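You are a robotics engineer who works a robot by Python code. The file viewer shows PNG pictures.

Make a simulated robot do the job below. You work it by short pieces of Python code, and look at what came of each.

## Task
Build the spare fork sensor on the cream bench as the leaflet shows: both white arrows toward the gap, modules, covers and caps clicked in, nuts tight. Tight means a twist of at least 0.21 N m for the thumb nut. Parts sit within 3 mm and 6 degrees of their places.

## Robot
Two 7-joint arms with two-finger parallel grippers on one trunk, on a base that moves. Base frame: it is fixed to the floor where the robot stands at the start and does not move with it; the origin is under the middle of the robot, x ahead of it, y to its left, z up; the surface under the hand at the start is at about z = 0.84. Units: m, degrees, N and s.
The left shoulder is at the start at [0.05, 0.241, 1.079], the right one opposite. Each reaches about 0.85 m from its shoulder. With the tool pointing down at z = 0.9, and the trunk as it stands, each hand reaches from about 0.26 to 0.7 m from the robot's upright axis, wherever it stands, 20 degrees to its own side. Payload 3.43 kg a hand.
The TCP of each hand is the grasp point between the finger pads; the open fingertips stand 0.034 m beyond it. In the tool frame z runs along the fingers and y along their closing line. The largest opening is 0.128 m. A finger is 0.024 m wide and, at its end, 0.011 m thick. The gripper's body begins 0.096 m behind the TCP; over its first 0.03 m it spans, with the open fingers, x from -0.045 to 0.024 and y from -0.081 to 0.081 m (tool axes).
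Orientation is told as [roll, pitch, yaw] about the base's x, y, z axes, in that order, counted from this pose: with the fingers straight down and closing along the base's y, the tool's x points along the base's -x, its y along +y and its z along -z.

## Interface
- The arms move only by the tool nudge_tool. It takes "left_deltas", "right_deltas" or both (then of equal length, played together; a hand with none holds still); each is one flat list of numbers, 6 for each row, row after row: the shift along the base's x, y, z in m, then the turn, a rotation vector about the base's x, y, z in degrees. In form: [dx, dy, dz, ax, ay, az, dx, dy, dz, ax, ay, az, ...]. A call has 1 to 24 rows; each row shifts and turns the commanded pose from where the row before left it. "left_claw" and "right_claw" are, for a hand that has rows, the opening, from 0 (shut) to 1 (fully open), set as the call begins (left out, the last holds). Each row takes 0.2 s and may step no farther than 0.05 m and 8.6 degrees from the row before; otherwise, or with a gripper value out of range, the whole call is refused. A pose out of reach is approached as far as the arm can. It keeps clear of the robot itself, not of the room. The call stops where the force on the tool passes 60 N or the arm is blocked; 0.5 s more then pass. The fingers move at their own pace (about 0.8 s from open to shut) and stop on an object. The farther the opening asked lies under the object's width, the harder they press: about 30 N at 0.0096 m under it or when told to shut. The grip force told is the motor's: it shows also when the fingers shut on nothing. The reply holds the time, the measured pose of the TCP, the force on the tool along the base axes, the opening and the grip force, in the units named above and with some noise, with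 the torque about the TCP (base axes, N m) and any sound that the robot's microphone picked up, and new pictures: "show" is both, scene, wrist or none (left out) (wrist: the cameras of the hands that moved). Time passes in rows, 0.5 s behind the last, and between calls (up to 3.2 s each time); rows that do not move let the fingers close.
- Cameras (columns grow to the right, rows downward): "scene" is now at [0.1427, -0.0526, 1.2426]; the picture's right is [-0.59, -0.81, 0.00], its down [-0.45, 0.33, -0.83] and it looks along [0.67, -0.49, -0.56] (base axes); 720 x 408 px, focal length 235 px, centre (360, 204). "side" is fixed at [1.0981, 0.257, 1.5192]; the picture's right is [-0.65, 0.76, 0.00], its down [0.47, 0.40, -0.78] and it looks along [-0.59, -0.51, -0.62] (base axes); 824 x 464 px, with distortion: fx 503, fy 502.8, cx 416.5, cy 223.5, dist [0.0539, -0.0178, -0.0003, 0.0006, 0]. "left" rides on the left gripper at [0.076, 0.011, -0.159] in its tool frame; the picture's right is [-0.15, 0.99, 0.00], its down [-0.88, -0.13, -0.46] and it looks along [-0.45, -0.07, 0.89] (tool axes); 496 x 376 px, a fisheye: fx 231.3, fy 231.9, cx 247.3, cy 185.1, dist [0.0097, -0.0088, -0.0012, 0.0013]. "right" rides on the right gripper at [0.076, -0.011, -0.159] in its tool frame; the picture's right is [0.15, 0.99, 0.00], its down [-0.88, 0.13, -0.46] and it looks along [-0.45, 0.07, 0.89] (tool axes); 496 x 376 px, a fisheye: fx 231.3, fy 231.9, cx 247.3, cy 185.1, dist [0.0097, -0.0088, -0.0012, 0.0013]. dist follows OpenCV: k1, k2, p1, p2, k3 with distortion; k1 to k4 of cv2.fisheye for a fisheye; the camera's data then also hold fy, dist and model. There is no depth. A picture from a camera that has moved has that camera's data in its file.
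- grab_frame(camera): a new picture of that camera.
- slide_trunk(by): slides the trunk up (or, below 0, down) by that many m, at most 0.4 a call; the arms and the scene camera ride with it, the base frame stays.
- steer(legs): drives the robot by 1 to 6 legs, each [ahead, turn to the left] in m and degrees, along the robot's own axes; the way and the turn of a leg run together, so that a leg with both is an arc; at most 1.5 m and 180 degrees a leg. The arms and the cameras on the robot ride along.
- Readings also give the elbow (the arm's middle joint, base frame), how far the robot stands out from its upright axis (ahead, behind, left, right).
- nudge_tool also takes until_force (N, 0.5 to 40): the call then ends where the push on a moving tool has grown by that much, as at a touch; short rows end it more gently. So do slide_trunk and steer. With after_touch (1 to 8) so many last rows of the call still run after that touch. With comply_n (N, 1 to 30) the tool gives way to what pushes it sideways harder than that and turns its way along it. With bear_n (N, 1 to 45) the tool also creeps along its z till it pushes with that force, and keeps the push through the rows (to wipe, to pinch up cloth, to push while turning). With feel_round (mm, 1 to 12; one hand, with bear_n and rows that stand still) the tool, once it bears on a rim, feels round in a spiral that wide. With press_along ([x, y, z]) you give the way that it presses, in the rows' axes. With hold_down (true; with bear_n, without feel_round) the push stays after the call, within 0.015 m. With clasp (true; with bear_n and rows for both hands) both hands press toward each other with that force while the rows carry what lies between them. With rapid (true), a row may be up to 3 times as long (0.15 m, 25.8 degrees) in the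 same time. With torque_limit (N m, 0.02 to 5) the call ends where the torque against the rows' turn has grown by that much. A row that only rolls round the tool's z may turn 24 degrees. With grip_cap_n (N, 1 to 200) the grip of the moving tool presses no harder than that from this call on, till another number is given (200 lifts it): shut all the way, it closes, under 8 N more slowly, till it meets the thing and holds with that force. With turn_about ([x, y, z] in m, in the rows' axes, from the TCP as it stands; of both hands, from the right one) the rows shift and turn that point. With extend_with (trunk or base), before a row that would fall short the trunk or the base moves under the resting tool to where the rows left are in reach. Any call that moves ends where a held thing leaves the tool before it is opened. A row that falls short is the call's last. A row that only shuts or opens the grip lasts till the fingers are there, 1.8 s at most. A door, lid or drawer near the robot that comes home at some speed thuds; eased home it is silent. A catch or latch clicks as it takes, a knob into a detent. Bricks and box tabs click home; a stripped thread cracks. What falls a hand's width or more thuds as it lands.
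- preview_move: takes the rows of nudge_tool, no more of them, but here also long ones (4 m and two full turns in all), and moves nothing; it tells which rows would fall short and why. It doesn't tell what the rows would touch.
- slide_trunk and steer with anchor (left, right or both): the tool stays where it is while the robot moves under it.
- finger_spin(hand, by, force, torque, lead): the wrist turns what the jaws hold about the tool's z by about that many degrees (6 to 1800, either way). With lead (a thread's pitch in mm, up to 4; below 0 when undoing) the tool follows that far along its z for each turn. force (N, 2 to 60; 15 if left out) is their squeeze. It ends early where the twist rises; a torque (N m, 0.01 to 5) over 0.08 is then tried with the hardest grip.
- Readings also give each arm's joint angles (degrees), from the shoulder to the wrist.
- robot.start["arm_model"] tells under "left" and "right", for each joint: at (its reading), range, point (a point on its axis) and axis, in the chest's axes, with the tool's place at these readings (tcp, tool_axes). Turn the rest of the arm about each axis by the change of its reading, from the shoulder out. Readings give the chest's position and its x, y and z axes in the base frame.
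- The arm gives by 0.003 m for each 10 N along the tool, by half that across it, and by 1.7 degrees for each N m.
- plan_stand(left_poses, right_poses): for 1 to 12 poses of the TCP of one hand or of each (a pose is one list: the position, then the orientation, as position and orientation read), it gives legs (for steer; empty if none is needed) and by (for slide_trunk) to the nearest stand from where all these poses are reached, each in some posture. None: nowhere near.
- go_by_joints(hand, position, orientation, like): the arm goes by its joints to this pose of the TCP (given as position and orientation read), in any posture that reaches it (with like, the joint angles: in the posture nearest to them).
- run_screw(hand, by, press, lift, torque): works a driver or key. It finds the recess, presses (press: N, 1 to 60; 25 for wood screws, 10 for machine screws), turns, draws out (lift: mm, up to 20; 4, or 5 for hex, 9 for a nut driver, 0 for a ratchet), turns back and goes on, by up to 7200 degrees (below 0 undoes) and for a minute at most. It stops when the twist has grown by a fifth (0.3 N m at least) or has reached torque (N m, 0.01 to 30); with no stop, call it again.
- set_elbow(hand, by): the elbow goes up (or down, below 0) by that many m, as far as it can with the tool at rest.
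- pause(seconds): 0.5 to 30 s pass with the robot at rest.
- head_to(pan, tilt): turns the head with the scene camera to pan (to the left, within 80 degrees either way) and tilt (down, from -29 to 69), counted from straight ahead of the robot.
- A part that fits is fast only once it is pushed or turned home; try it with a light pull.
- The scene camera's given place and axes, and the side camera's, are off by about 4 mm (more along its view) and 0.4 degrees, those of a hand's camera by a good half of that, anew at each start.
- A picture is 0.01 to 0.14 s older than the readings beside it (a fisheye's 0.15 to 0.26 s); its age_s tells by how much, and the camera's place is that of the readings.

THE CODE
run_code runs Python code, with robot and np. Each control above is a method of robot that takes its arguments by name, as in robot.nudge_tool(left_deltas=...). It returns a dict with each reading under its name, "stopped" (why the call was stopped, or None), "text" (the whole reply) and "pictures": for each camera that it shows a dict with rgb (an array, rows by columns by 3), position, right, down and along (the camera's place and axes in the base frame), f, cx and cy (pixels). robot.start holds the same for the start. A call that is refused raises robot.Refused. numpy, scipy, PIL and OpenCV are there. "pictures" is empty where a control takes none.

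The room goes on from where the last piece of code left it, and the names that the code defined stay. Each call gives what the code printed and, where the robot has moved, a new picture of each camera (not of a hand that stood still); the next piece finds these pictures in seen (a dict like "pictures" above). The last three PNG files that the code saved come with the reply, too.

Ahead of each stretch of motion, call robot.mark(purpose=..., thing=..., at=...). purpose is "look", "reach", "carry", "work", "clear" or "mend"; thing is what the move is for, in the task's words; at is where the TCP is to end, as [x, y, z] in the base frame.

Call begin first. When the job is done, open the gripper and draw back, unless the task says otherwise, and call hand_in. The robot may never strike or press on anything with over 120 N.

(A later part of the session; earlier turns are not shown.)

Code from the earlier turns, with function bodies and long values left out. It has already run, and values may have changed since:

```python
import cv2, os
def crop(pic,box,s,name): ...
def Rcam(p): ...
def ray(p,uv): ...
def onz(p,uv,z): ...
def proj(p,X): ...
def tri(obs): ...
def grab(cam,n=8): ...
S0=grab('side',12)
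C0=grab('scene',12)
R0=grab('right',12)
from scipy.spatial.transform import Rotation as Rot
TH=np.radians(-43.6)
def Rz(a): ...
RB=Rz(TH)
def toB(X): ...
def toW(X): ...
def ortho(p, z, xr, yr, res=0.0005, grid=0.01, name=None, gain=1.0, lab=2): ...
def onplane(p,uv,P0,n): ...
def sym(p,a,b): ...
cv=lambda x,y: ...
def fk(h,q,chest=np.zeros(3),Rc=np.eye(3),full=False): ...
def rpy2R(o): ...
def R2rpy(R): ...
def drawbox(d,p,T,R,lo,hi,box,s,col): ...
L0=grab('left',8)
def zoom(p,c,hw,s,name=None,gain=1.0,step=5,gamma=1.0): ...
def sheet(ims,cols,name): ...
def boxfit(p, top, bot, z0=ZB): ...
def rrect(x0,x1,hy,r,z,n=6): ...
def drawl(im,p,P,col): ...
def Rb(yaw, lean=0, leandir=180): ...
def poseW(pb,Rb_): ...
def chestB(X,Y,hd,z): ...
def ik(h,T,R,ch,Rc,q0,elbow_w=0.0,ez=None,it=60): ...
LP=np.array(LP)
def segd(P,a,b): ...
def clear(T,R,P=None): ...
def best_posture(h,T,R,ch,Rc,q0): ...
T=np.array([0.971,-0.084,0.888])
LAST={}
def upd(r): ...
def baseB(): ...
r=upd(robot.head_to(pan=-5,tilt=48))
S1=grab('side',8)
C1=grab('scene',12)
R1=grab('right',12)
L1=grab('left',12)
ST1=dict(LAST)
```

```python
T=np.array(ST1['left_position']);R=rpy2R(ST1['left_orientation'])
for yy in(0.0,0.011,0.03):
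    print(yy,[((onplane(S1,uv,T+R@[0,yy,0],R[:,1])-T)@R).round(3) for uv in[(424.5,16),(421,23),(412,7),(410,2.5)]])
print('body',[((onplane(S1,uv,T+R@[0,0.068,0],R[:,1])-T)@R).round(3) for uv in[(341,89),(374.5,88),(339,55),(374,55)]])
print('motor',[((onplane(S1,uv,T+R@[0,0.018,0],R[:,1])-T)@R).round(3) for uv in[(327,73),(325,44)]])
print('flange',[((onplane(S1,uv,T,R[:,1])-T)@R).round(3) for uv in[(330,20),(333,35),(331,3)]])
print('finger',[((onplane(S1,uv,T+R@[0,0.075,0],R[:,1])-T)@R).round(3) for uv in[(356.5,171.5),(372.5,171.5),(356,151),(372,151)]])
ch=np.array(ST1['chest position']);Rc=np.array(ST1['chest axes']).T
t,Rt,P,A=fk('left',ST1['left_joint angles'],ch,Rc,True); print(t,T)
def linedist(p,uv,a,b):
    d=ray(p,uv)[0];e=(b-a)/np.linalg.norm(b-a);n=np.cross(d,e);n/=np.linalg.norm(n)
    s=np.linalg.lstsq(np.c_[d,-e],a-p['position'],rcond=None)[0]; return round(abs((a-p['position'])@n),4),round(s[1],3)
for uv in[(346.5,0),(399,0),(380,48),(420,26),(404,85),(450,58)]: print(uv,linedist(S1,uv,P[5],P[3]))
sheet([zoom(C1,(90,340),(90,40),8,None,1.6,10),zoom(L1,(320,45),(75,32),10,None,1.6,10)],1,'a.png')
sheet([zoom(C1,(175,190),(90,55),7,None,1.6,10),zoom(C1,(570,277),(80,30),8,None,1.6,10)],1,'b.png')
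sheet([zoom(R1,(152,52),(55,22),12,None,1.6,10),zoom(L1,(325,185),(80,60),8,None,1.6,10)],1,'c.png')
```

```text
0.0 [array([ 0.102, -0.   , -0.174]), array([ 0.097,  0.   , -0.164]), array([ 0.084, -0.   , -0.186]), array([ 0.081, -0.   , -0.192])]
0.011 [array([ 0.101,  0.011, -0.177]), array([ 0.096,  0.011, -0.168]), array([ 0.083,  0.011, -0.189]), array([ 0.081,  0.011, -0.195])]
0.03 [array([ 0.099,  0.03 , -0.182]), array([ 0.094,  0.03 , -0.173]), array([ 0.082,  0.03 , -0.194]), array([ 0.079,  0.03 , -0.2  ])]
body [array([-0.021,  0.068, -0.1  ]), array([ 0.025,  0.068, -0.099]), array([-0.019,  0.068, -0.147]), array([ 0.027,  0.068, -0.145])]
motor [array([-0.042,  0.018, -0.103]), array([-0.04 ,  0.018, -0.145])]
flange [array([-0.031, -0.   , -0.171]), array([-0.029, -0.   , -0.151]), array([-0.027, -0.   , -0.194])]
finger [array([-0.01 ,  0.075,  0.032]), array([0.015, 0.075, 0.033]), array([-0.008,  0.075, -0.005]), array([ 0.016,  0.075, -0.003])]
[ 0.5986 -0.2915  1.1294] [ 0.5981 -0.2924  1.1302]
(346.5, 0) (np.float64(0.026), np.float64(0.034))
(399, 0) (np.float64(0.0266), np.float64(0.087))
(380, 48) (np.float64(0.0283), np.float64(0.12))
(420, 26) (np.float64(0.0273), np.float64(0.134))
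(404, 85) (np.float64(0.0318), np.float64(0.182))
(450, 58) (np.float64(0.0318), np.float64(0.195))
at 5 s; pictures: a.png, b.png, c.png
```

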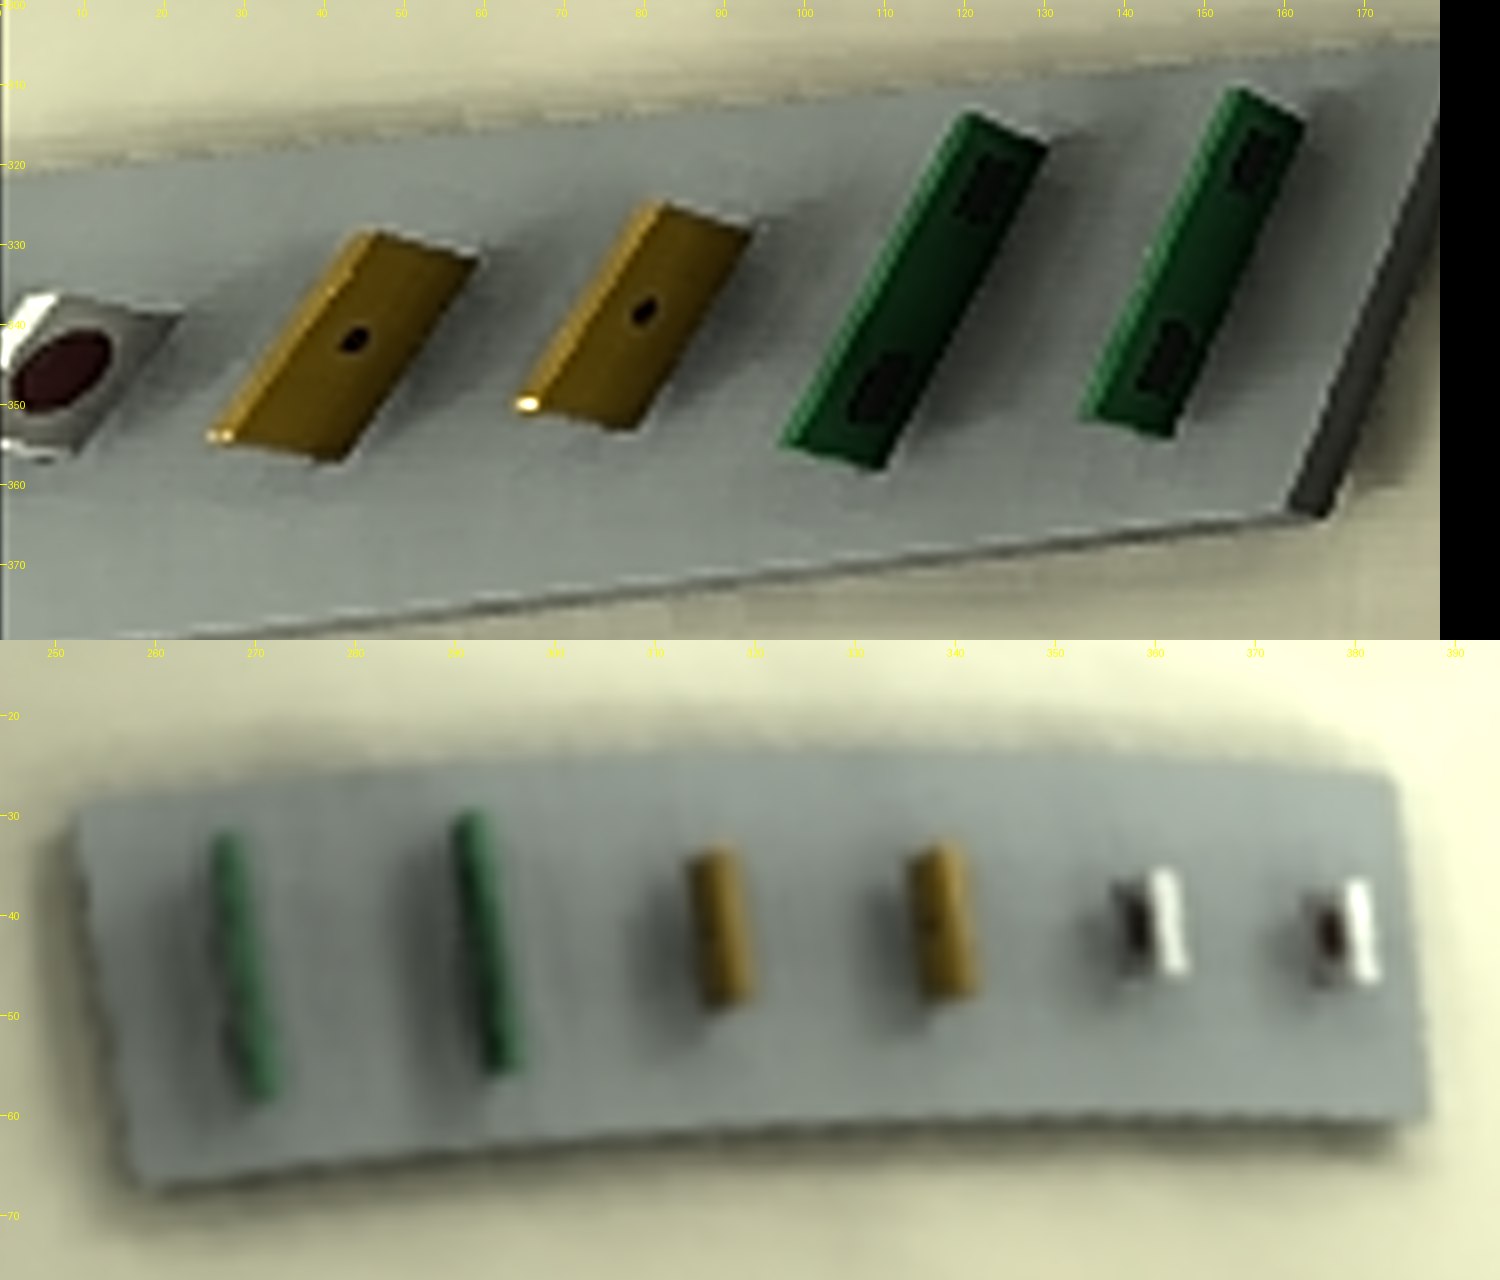

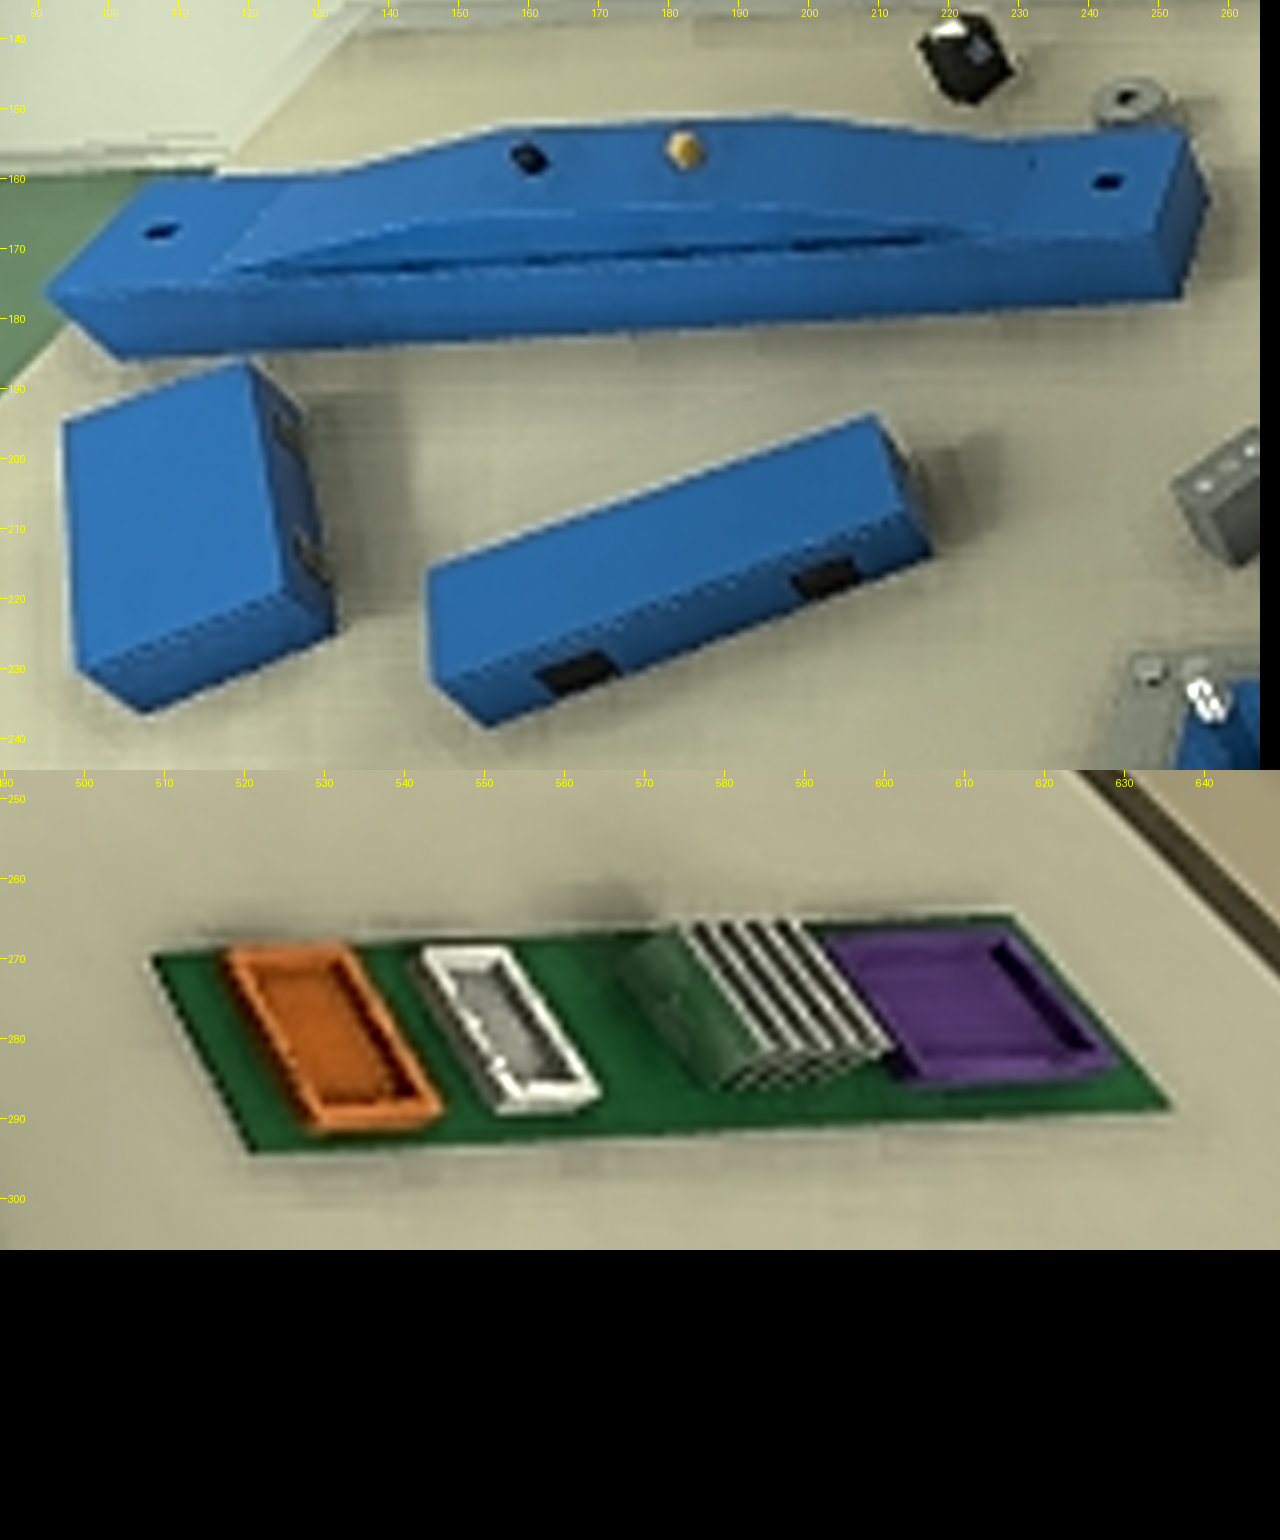

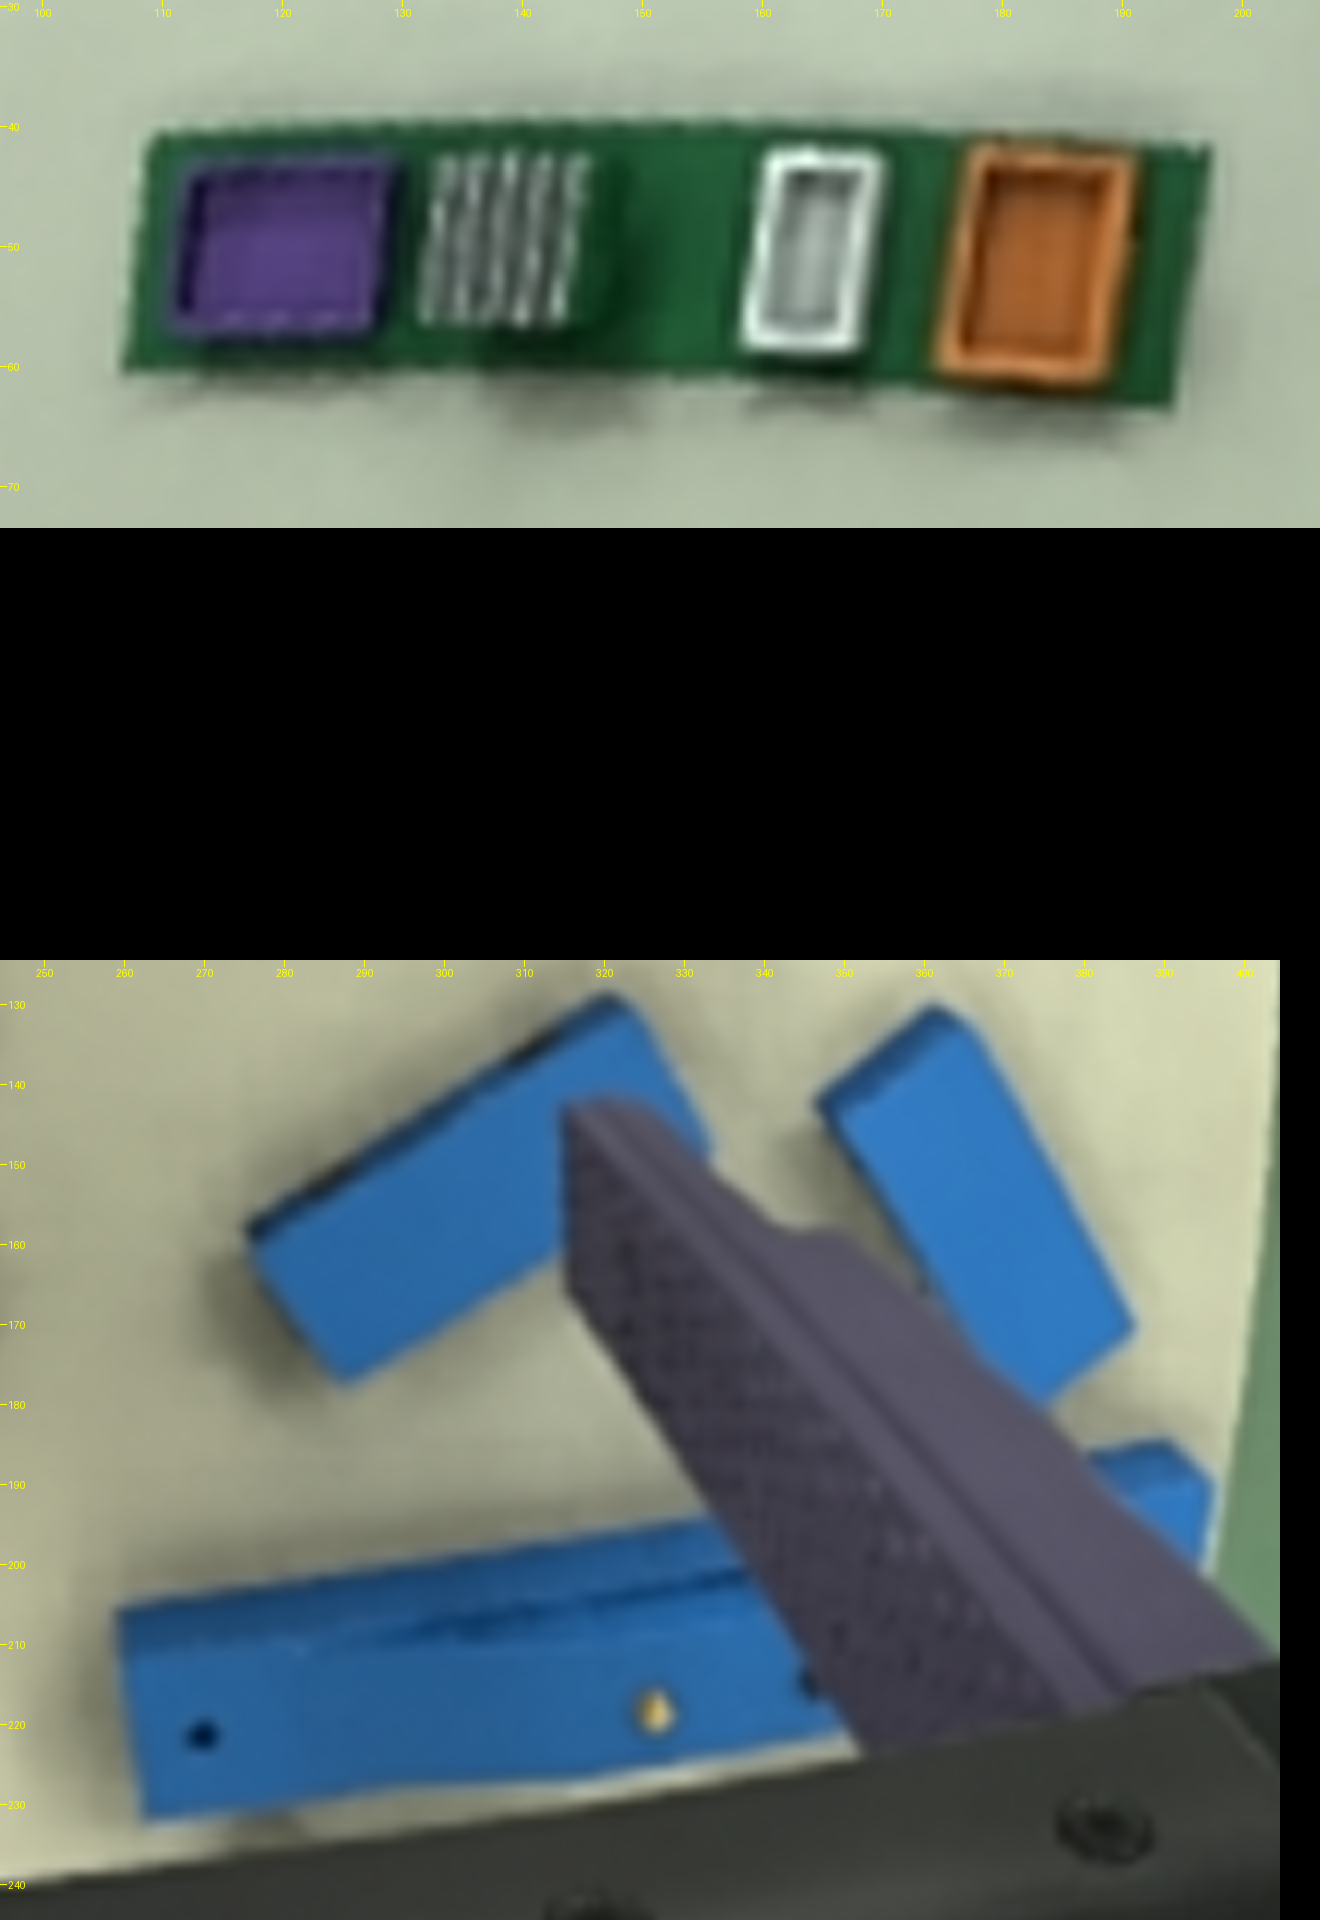

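```python
for nm,p in(('C0',C0),('C1',C1),('S0',S0)):
    xs=np.arange(1.0,1.12,0.002); prof=[]
    for x in xs:
        uv=proj(p,toW([[x,y,0.841] for y in np.linspace(0.36,0.5,30)])).astype(np.float32)
        prof.append(cv2.remap(p['rgbf'].mean(2).astype(np.float32),uv[:,0:1],uv[:,1:2],cv2.INTER_LINEAR).mean())
    print(nm,toB(p['position']),' '.join('%d:%d'%(round(x*1000)-1000,v) for x,v in zip(xs,prof)))
z=0.863
ims=[ortho(p,z,(0.47,0.67),(0.1,0.17),0.00018,0.01,None,1.8) for p in(C1,L1,R1,S0)]
sheet(ims,4,'a.png')
ims=[ortho(p,z,(0.47,0.67),(-0.195,-0.125),0.00018,0.01,None,1.8) for p in(C1,L1,R1,S0)]
sheet(ims,4,'b.png')
```

```text
C0 [0.1396 0.0603 1.2426] 0:88 2:93 4:98 6:99 8:99 10:99 12:98 14:97 16:96 18:95 20:95 22:94 24:94 26:94 28:93 30:93 32:92 34:91 36:90 38:89 40:88 42:89 44:90 46:92 48:95 50:97 52:99 54:100 56:101 58:101 60:101 62:100 64:99 66:98 68:98 70:98 72:99 74:101 76:103 78:106 80:108 82:110 84:111 86:112 88:113 90:113 92:114 94:114 96:115 98:116 100:117 102:117 104:117 106:118 108:118 110:118 112:117 114:117 116:117 118:117 120:117
C1 [ 0.3925 -0.0103  1.2215] 0:102 2:103 4:103 6:103 8:103 10:103 12:102 14:102 16:102 18:101 20:100 22:99 24:98 26:97 28:97 30:97 32:96 34:96 36:95 38:94 40:93 42:92 44:90 46:88 48:87 50:88 52:90 54:91 56:91 58:92 60:92 62:91 64:91 66:90 68:90 70:93 72:98 74:103 76:106 78:108 80:109 82:111 84:112 86:112 88:112 90:112 92:112 94:112 96:112 98:113 100:113 102:111 104:109 106:106 108:102 110:98 112:94 114:93 116:92 118:91 120:91
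S0 [0.618  0.9434 1.5192] 0:111 2:110 4:110 6:109 8:107 10:106 12:104 14:102 16:101 18:99 20:98 22:97 24:96 26:94 28:93 30:91 32:78 34:72 36:79 38:87 40:99 42:107 44:107 46:106 48:108 50:117 52:124 54:125 56:125 58:125 60:125 62:125 64:126 66:126 68:126 70:126 72:126 74:126 76:127 78:127 80:127 82:127 84:128 86:128 88:128 90:128 92:129 94:129 96:129 98:129 100:130 102:130 104:130 106:130 108:130 110:131 112:131 114:131 116:132 118:132 120:132
at 5 s; pictures: a.png, b.png
```

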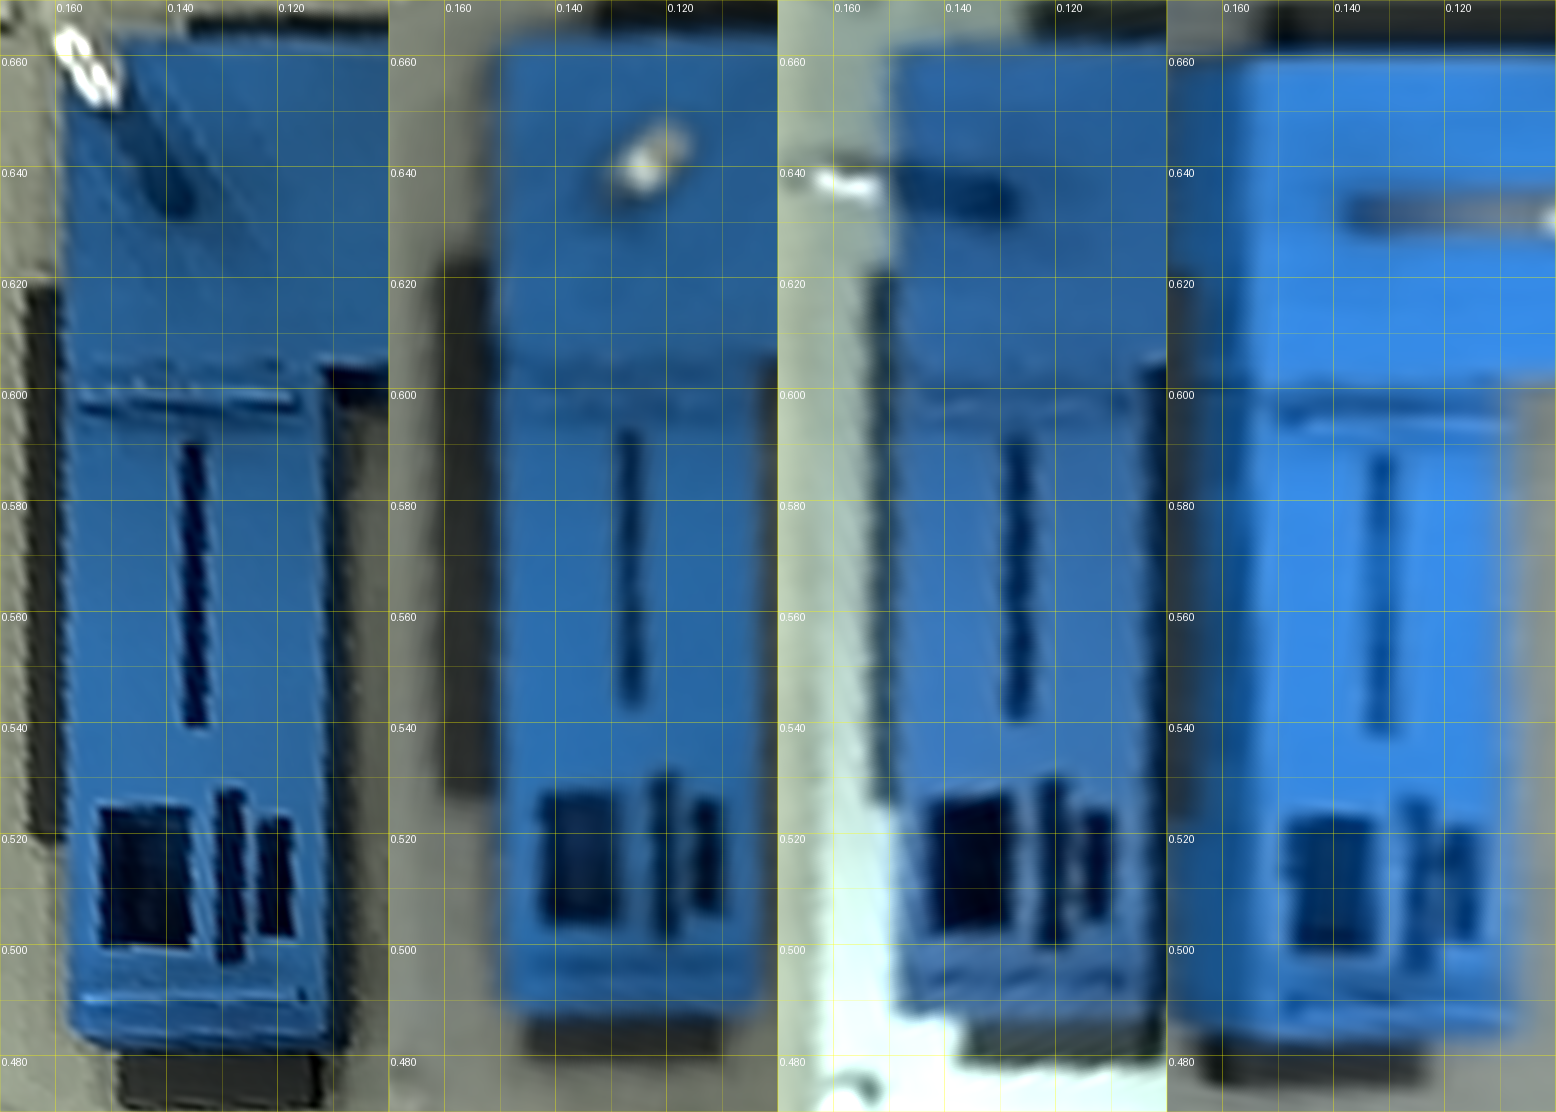

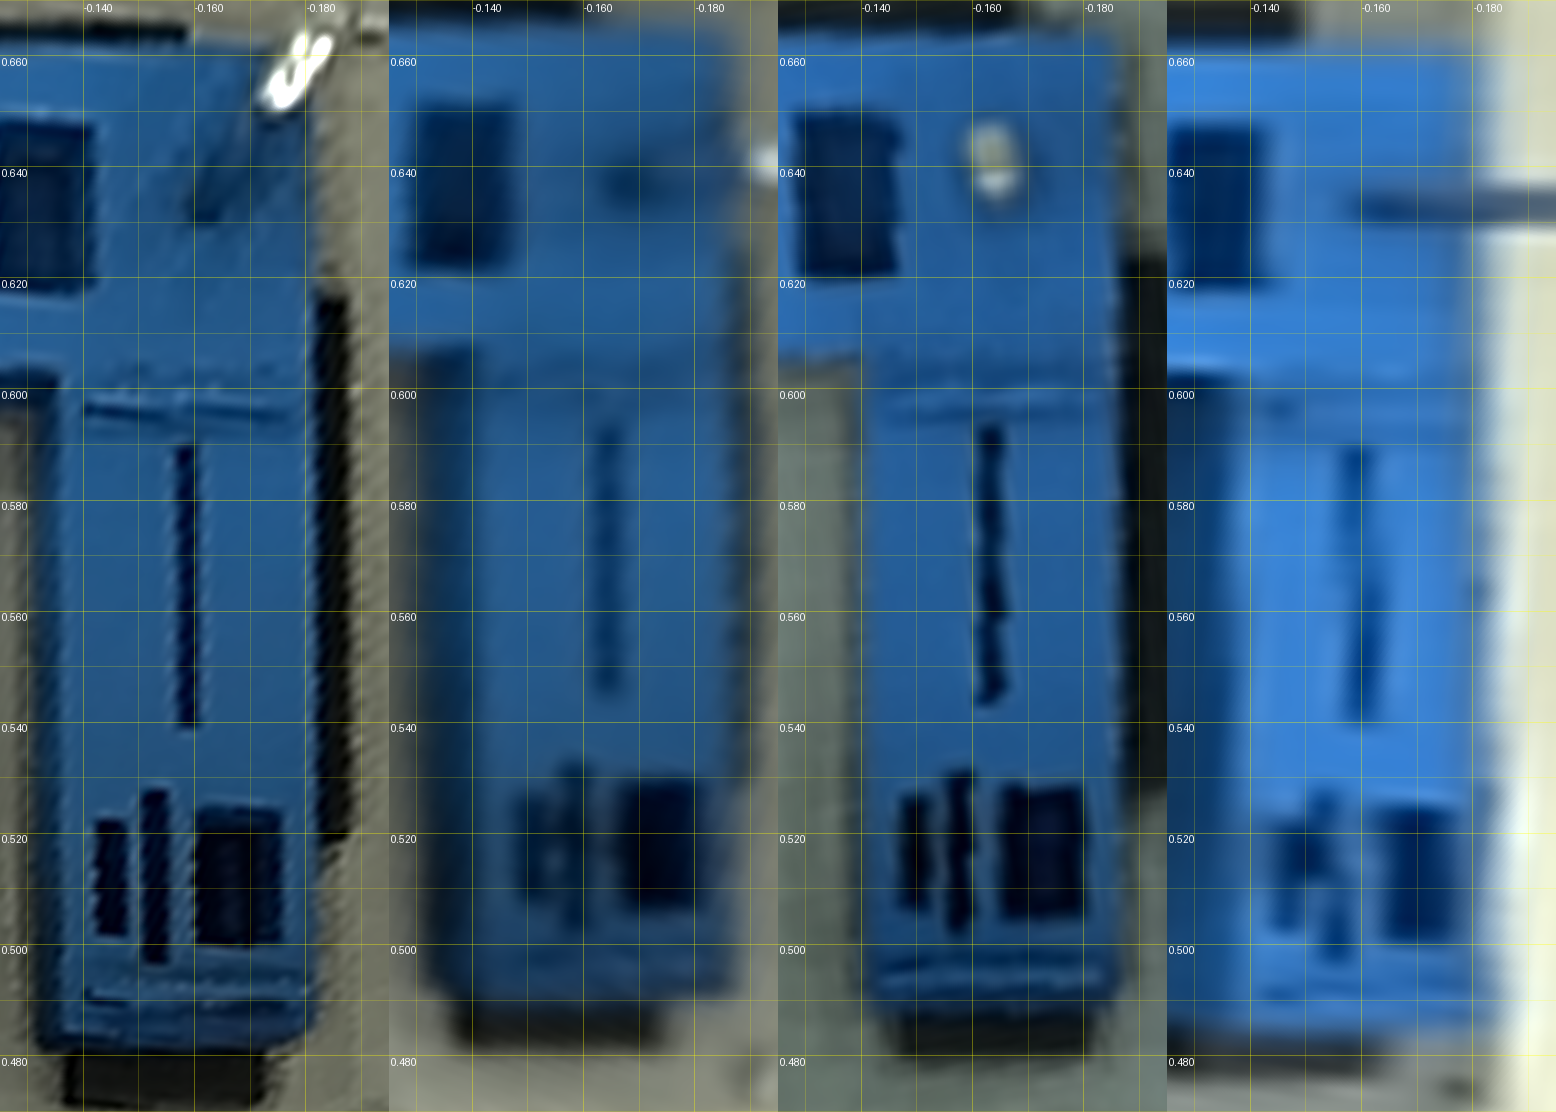

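```python
for i in range(3):
    p=robot.grab_frame(camera='right')['pictures']['right']; print(p['position'],p['along'],p['age_s'])
for h,pp,stt in(('right',robot.start['pictures']['right'],robot.start),('left',robot.start['pictures']['left'],robot.start),('right',R1,ST1),('left',L1,ST1),('right',seen['right'],ST1)):
    T=np.array(stt[h+'_position']);R=rpy2R(stt[h+'_orientation'])
    print(h,(pp['position']-T)@R,(Rcam(pp)@R).round(4).tolist())
from scipy.ndimage import gaussian_filter1d, map_coordinates
def samp(p,PB,ch=None):
    uv=proj(p,toW(np.reshape(PB,(-1,3))))
    img=p['rgbf']; g=img@np.array(ch if ch is not None else [.3,.4,.3])
    return map_coordinates(g,[uv[:,1],uv[:,0]],order=3,mode='nearest').reshape(np.shape(PB)[:-1])
def edge1(p,c,n,t,half,sign,rng=0.002,ch=None,sm=0.0003):
    # c: bench point on the edge, n: outward normal, t: along; sign +1: brighter outward
    s=np.arange(-rng-0.001,rng+0.001,0.00005); u=np.linspace(-half,half,15)
    G=samp(p,c+s[:,None,None]*n+u[None,:,None]*t,ch).mean(1)
    g=gaussian_filter1d(G,sm/0.00005,order=1)*sign; g2=np.where(abs(s)<=rng,g,-9); i=g2.argmax()
    lo=i;hi=i
    while lo>0 and g[lo]>0.6*g[i]: lo-=1
    while hi<len(s)-1 and g[hi]>0.6*g[i]: hi+=1
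    w=np.maximum(g[lo:hi+1]-0.6*g[i],0)
    return (s[lo:hi+1]@w)/max(w.sum(),1e-9),g[i]/0.05
def mrect(p,c,size,yaw=0,sign=1,rng=0.002,ch=None,it=2,fr=0.35):
    c=np.array(c,float);size=np.array(size,float); a=np.radians(yaw); ex=np.array([np.cos(a),np.sin(a),0]);ey=np.array([-np.sin(a),np.cos(a),0])
    for k in range(it):
        e=[edge1(p,c+n*L/2,n,t,W*fr,sign,min(rng,L*0.45),ch) for n,t,L,W in((ex,ey,size[0],size[1]),(-ex,ey,size[0],size[1]),(ey,ex,size[1],size[0]),(-ey,ex,size[1],size[0]))]
        c=c+ex*(e[0][0]-e[1][0])/2+ey*(e[2][0]-e[3][0])/2; sz=size+[e[0][0]+e[1][0],e[2][0]+e[3][0]]
    return c,sz,min(x[1] for x in e)
FEAT={'pkL':((0.5125,0.1437),(.025,.016)),'brL':((0.5125,0.1287),(.031,.005)),'leL':((0.5125,0.1203),(.0215,.006)),'grL':((0.565,0.135),(.051,.0045)),
      'pkR':((0.5125,-0.1680),(.025,.016)),'brR':((0.5125,-0.1530),(.031,.005)),'leR':((0.5125,-0.1448),(.0215,.006)),'grR':((0.565,-0.1587),(.051,.0045)),'gy':((0.633,-0.1325),(.031,.019))}
offs={'C1':((0,0),(0,0)),'L1':((.003,-.0085),(.0055,-.005)),'R1':((.002,-.0085),(.004,-.0045)),'S0':((-.0015,-.0035),(0.0005,-.001))}
OBS=[]; VIEWS={'C0':(C0,'scene'),'C1':(C1,'scene'),'S0':(S0,'side'),'L1':(L1,'left'),'R1':(R1,'right'),'R0':(R0,'right'),'L0':(L0,'left')}
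for vn,(oL,oR) in offs.items():
    p=VIEWS[vn][0]
    for k,(c,sz) in FEAT.items():
        o=oL if k.endswith('L') else oR
        c2,s2,q=mrect(p,[c[0]+o[0],c[1]+o[1],0.863],sz,it=3)
        print(vn,k,(c2*1000).round(1),(s2*1000).round(1),round(q,1))
        if k[:2] in('pk','gr','gy') or vn in('C1','R1'): OBS.append((vn,k,proj(p,toW(c2)),0.2))
sheet([ortho(p,0.863,(0.47,0.67),(-0.2,0.17),0.0004,0.01,None,1.8) for p in(C0,R0)],1,'a.png')
```

```text
[ 0.2851 -0.5297  1.291 ] [ 0.3697 -0.2674 -0.8898] 0.203
[ 0.2851 -0.5297  1.291 ] [ 0.3697 -0.2674 -0.8898] 0.203
[ 0.2851 -0.5297  1.291 ] [ 0.3697 -0.2674 -0.8898] 0.203
right [ 0.0747 -0.0122 -0.1602] [[0.1473, 0.9891, -0.0001], [-0.8807, 0.1311, -0.4552], [-0.4503, 0.0672, 0.8904]]
left [ 0.0763  0.0118 -0.1586] [[-0.1472, 0.9891, -0.0007], [-0.8801, -0.1313, -0.4562], [-0.4514, -0.0665, 0.8899]]
right [ 0.0761 -0.011  -0.1583] [[0.1452, 0.9894, 0.002], [-0.8804, 0.1301, -0.4561], [-0.4515, 0.0645, 0.8899]]
left [ 0.0765  0.012  -0.1589] [[-0.1462, 0.9893, 0.0011], [-0.8801, -0.1295, -0.4568], [-0.4517, -0.0678, 0.8896]]
right [ 0.0761 -0.011  -0.1583] [[0.1452, 0.9894, 0.002], [-0.8804, 0.1301, -0.4561], [-0.4515, 0.0645, 0.8899]]
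C1 pkL [512.2 143.8 863. ] [25.1 16.3] 29.7
C1 brL [512.2 128.6 863. ] [31.5  5.1] 17.4
C1 leL [512.2 120.6 863. ] [21.4  6.1] 29.0
C1 grL [564.6 135.  863. ] [50.9  4.1] 12.8
C1 pkR [ 512.2 -167.9  863. ] [25.2 15.8] 18.0
C1 brR [ 512.2 -153.   863. ] [31.4  5. ] 19.7
C1 leR [ 512.  -145.2  863. ] [20.9  5.8] 23.8
C1 grR [ 564.3 -158.9  863. ] [50.8  3.7] 14.7
C1 gy [ 632.7 -132.7  863. ] [31.1 19. ] 12.8
L1 pkL [515.4 135.5 863. ] [24.2 14.2] 8.3
L1 brL [516.  120.6 863. ] [29.5  3.7] 6.4
L1 leL [515.8 112.5 863. ] [21.  5.] 10.0
L1 grL [567.6 126.5 863. ] [49.8  3.8] 6.4
L1 pkR [ 517.9 -173.7  863. ] [23.8 15.1] 5.4
L1 brR [ 517.7 -158.8  863. ] [30.1  4.3] 4.1
L1 leR [ 517.4 -150.3  863. ] [19.5  4.9] 3.6
L1 grR [ 569.1 -164.3  863. ] [48.3  5.2] 3.6
L1 gy [ 636.3 -137.9  863. ] [30.2 18.4] 5.4
R1 pkL [514.4 135.3 863. ] [24.4 15.6] 14.5
R1 brL [514.7 120.7 863. ] [30.8  4.3] 12.0
R1 leL [514.1 112.2 863. ] [20.2  4.8] 12.2
R1 grL [565.7 126.5 863. ] [51.2  4.5] 5.3
R1 pkR [ 516.4 -172.6  863. ] [23.8 15.8] 10.2
R1 brR [ 516.7 -157.7  863. ] [29.   4.1] 6.4
R1 leR [ 516.5 -149.7  863. ] [21.   5.3] 9.0
R1 grR [ 568.1 -163.3  863. ] [50.1  4.1] 9.9
R1 gy [ 634.9 -137.2  863. ] [30.2 18.1] 10.0
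S0 pkL [510.9 140.1 863. ] [24.7 15.6] 11.2
S0 brL [510.5 124.9 863. ] [31.5  4.3] 4.9
S0 leL [510.7 116.3 863. ] [21.2  5.3] 4.6
S0 grL [562.7 131.3 863. ] [50.7  5.2] 6.8
S0 pkR [ 512.5 -171.7  863. ] [24.9 15.4] 6.8
S0 brR [ 512.2 -154.9  863. ] [31.1  5.1] 0.3
S0 leR [ 512.3 -147.2  863. ] [20.3  6. ] 2.2
S0 grR [ 564.4 -160.3  863. ] [50.3  6.5] 6.1
S0 gy [ 632.6 -133.   863. ] [29.8 18.2] 7.8
at 5 s; pictures: a.png
```

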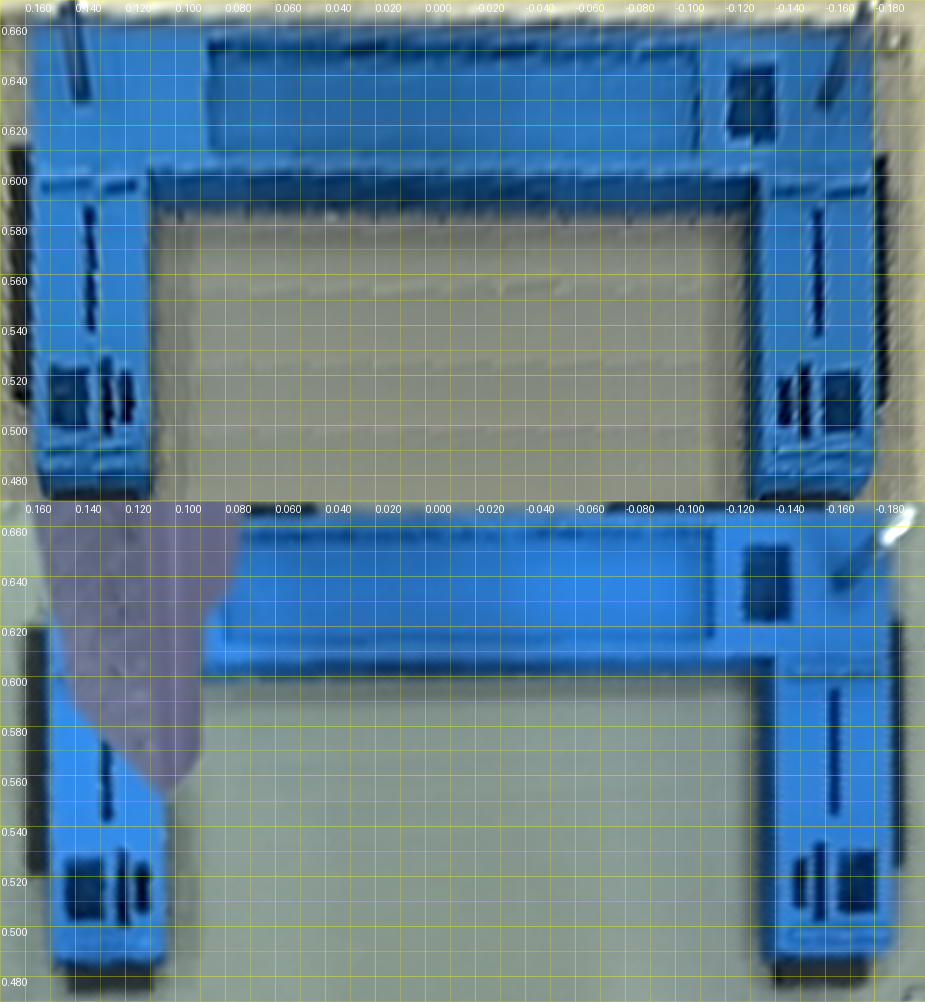

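```python
MOUNT={'right':(np.array([0.076,-0.011,-0.159]),Rcam(dict(right=np.array([0.1473,0.9891,0]),down=np.array([-0.8807,0.1311,-0.4552]),along=np.array([-0.4503,0.0672,0.8904])))),
       'left':(np.array([0.076,0.011,-0.159]),Rcam(dict(right=np.array([-0.1473,0.9891,0]),down=np.array([-0.8807,-0.1311,-0.4552]),along=np.array([-0.4503,-0.0672,0.8904]))))}
def cam2tool(h,p):
    R=Rcam(p).T@MOUNT[h][1]; T=p['position']-R@MOUNT[h][0]; return toB(T),RB.T@R
def readpose(h): return toB(LAST[h+'_position']),RB.T@rpy2R(LAST[h+'_orientation'])
def ypr(R): return R2rpy(R).round(2)
def status(h):
    T,R=readpose(h); p=robot.grab_frame(camera=h)['pictures'][h]; T2,R2=cam2tool(h,p)
    print(h,'read',(T*1000).round(1),ypr(R),'cam',(T2*1000).round(1),ypr(R2),'w %.1f'%(LAST[h+'_width']*1000),'grip',LAST[h+'_finger_force'],'F',toB(LAST[h+'_wrist_force']).round(1),'M',toB(LAST[h+'_ft_torque']).round(2),'q',LAST[h+'_joint angles'],'elb',toB(LAST[h+'_elbow']).round(3))
a=robot.grab_frame(camera='right')['pictures']['right']['rgb'].astype(float);b=robot.grab_frame(camera='right')['pictures']['right']['rgb'].astype(float);print('frame diff',(a-b).std())
status('right');status('left')
r=upd(robot.slide_trunk(by=0.145)); status('right');status('left'); print(r['stopped'],LAST['chest position'],LAST['trunk travel left (down, up)'])
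C2=grab('scene',8); R2=grab('right',8); L2=grab('left',8)
r=upd(robot.steer(legs=[[0,46]])); print(r['stopped'],baseB()); status('right');status('left')
```

```text
frame diff 1.6231294407599157
right read [ 648.  -176.5 1132.7] [ 0.1  0.  -0.6] cam [ 648.1 -177.  1132.1] [-0.01 -0.07 -0.72] w 128.0 grip 0.0 F [ 0.1 -0.2 -1.2] M [ 0.01 -0.01  0.02] q [124.6, 34.7, -83.5, 88.6, -59.6, 115.2, -117.3] elb [ 0.506 -0.405  1.23 ]
left read [ 634.8  200.7 1130.2] [ 0.   0.  -0.5] cam [ 634.6  201.5 1130.2] [-0.07 -0.09 -0.43] w 127.9 grip 0.0 F [ 0.3 -0.4  0.1] M [-0.01  0.02  0.04] q [127.2, 41.7, -85.8, 94.0, -57.7, 115.2, -119.1] elb [0.492 0.431 1.228]
right read [ 647.1 -178.4 1276.6] [ 0.1  0.  -0.7] cam [ 647.8 -177.7 1276.9] [ 0.    0.08 -0.74] w 128.0 grip 0.1 F [ 0.7 -0.2  0. ] M [ 0.06 -0.04  0.02] q [124.5, 34.7, -83.4, 88.7, -59.6, 115.2, -117.3] elb [ 0.506 -0.407  1.376]
left read [ 634.   201.2 1273.6] [ 0.   0.  -0.5] cam [ 633.9  201.9 1274.7] [-0.14  0.01 -0.37] w 127.9 grip 0.1 F [-0.3 -0.3  0.4] M [0.01 0.01 0.02] q [127.1, 41.7, -85.7, 94.0, -57.7, 115.2, -119.0] elb [0.491 0.43  1.371]
None [0.1755, -0.1693, 1.2243] [-0.395, 0.006]
stopped in leg 1: the robot was blocked (the scanner: something stands in the base's way); the commanded pose is now the measured one [ 0.2434 -0.0028 31.    ]
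right read [ 678.2   60.7 1277.3] [ 0.  0. 31.] cam [ 680.4   59.3 1277.7] [ 0.05  0.03 30.94] w 128.0 grip 0.0 F [ 0.3 -0.2  0. ] M [ 0.01 -0.    0.01] q [124.5, 34.6, -83.3, 88.6, -59.7, 115.3, -117.3] elb [ 0.678 -0.207  1.376]
left read [ 469.3  376.2 1274.4] [-0.1  0.1 31.2] cam [ 468.6  377.  1277.3] [-0.01 -0.04 31.25] w 127.9 grip 0.1 F [-0.5 -0.6  0.9] M [-0.   -0.01 -0.02] q [127.1, 41.5, -85.6, 93.8, -57.8, 115.3, -119.0] elb [0.233 0.492 1.375]
at 14 s; pictures: scene, right, left, side
```

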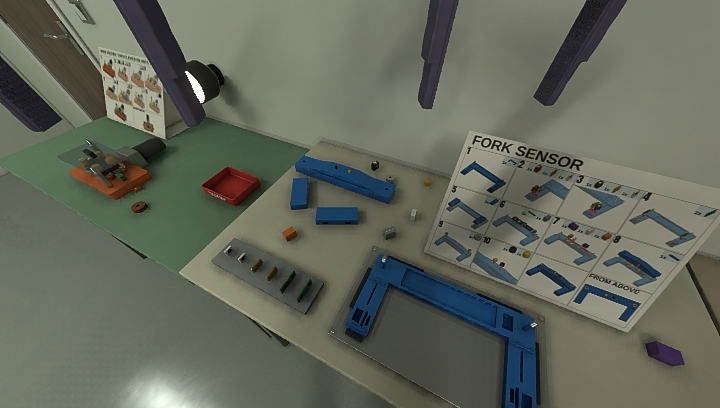

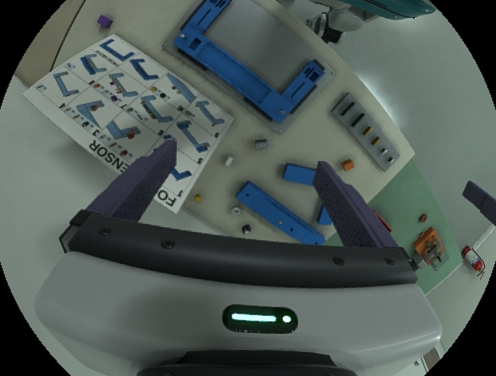

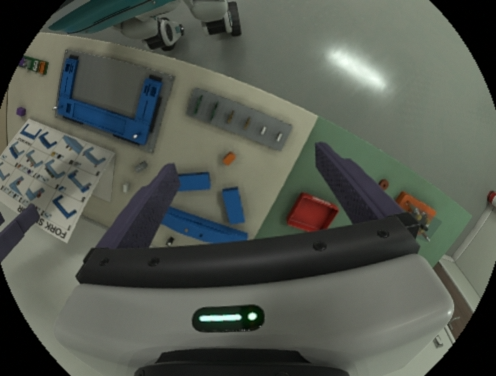

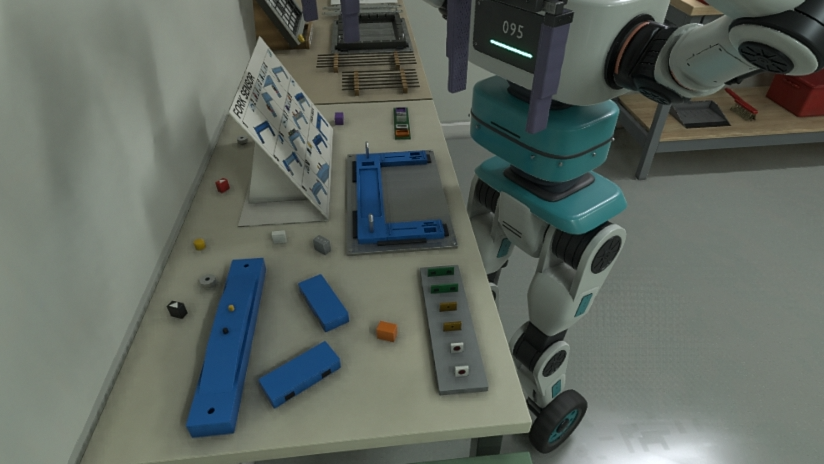

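```python
from scipy.interpolate import PchipInterpolator
C3=grab('scene',8); R3=grab('right',8); L3=grab('left',8); S3=grab('side',6)
CMD={}
def fkpose(h):
    t,R=fk(h,LAST[h+'_joint angles'],np.array(LAST['chest position']),np.array(LAST['chest axes']).T); return toB(t),RB.T@R
def est(h):
    T,R=readpose(h); T2,R2=cam2tool(h,robot.grab_frame(camera=h)['pictures'][h])
    return (T+T2)/2,Rot.from_matrix([R,R2]).mean().as_matrix()
def sync(h): CMD[h]=est(h)
def path(T0,R0,wps,v=0.04,w=7.0,ease=True,n=None):
    Ts=[np.array(T0)]+[np.array(a,float) for a,b in wps]; Rs=[R0]
    for a,b in wps: Rs.append(Rs[-1] if b is None else b)
    seg=[max(np.linalg.norm(Ts[i+1]-Ts[i])/v,np.degrees(Rot.from_matrix(Rs[i+1]@Rs[i].T).magnitude())/w,1e-3) for i in range(len(wps))]
    s=np.r_[0,np.cumsum(seg)]; f=PchipInterpolator(s,np.array(Ts)) if len(Ts)>2 else (lambda u:Ts[0]+np.outer(u/s[-1],Ts[1]-Ts[0]))
    N=n or max(1,int(np.ceil(s[-1]+(1.0 if ease and s[-1]>1.5 else 0))))
    while True:
        wt=np.ones(N)
        if ease and N>=3: wt[0]=.6;wt[-1]=.4
        u=np.cumsum(wt)/wt.sum()*s[-1]; P=f(u); Q=[]
        for x in u:
            i=min(np.searchsorted(s,x,side='left')-1,len(seg)-1); i=max(i,0)
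            Q.append(Rot.from_rotvec(Rot.from_matrix(Rs[i+1]@Rs[i].T).as_rotvec()*min(1,(x-s[i])/seg[i])).as_matrix()@Rs[i])
        rows=[];t,r=Ts[0],R0
        for a,b in zip(P,Q):
            rows.append(np.r_[toW(a-t),toW(Rot.from_matrix(b@r.T).as_rotvec(degrees=True))]); t,r=a,b
        rows=np.array(rows)
        if np.linalg.norm(rows[:,:3],axis=1).max()<0.0495 and np.linalg.norm(rows[:,3:],axis=1).max()<8.5: return rows,list(zip(P,Q))
        N+=1
def flat(rows): return [float(x) for x in np.ravel(rows)]
def extra(r):
    return [l for l in r['text'].split('\n') if not any(l.startswith(k) for k in('clock','left_','right_','trunk travel','robot x','stands out','chest','head pan'))]
def move(h,wps,claw=None,v=0.04,w=7.0,still=0,ease=True,n=None,quiet=False,**kw):
    rows,pq=path(*CMD[h],wps,v,w,ease,n)
    if still: rows=np.r_[rows,np.zeros((still,6))]
    k=int(np.ceil(len(rows)/24))
    for i,part in enumerate(np.array_split(rows,k)):
        a={h+'_deltas':flat(part)}
        if claw is not None: a[h+'_claw']=float(claw)
        r=upd(robot.nudge_tool(**a,**kw))
        if r['stopped']: break
    CMD[h]=pq[-1]
    if r['stopped'] or any(q in kw for q in('bear_n','comply_n','feel_round')): sync(h)
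    if extra(r): print(extra(r))
    if not quiet: print('cmd',(CMD[h][0]*1000).round(1),ypr(CMD[h][1]),'rows',len(rows)); status(h)
    return r
def prev(h,wps,v=0.04,w=7.0):
    rows,pq=path(*CMD[h],wps,v,w)
    if len(rows)>24: rows,pq=path(*CMD[h],wps,v,w); idx=np.array_split(np.arange(len(rows)),24); rows=np.array([np.r_[rows[i,:3].sum(0),rows[i,3:].sum(0)] for i in idx])
    print(robot.preview_move(**{h+'_deltas':flat(rows)})['text'])
def mark(purpose,thing,at): robot.mark(purpose=purpose,thing=thing,at=[round(float(x),4) for x in toW(at)])
def op(mm): return mm/128.
sync('right');sync('left')
wp=[([0.90,-0.07,1.18],Rb(5)),([0.975,-0.084,1.10],Rb(0))]
prev('right',wp+[([0.988,-0.084,1.0],Rb(0)),([0.988,-0.084,0.915],Rb(0)),([0.973,-0.084,0.89],Rb(-40))])
```

```text
every row is in reach
at 14 s; pictures: scene, side
```

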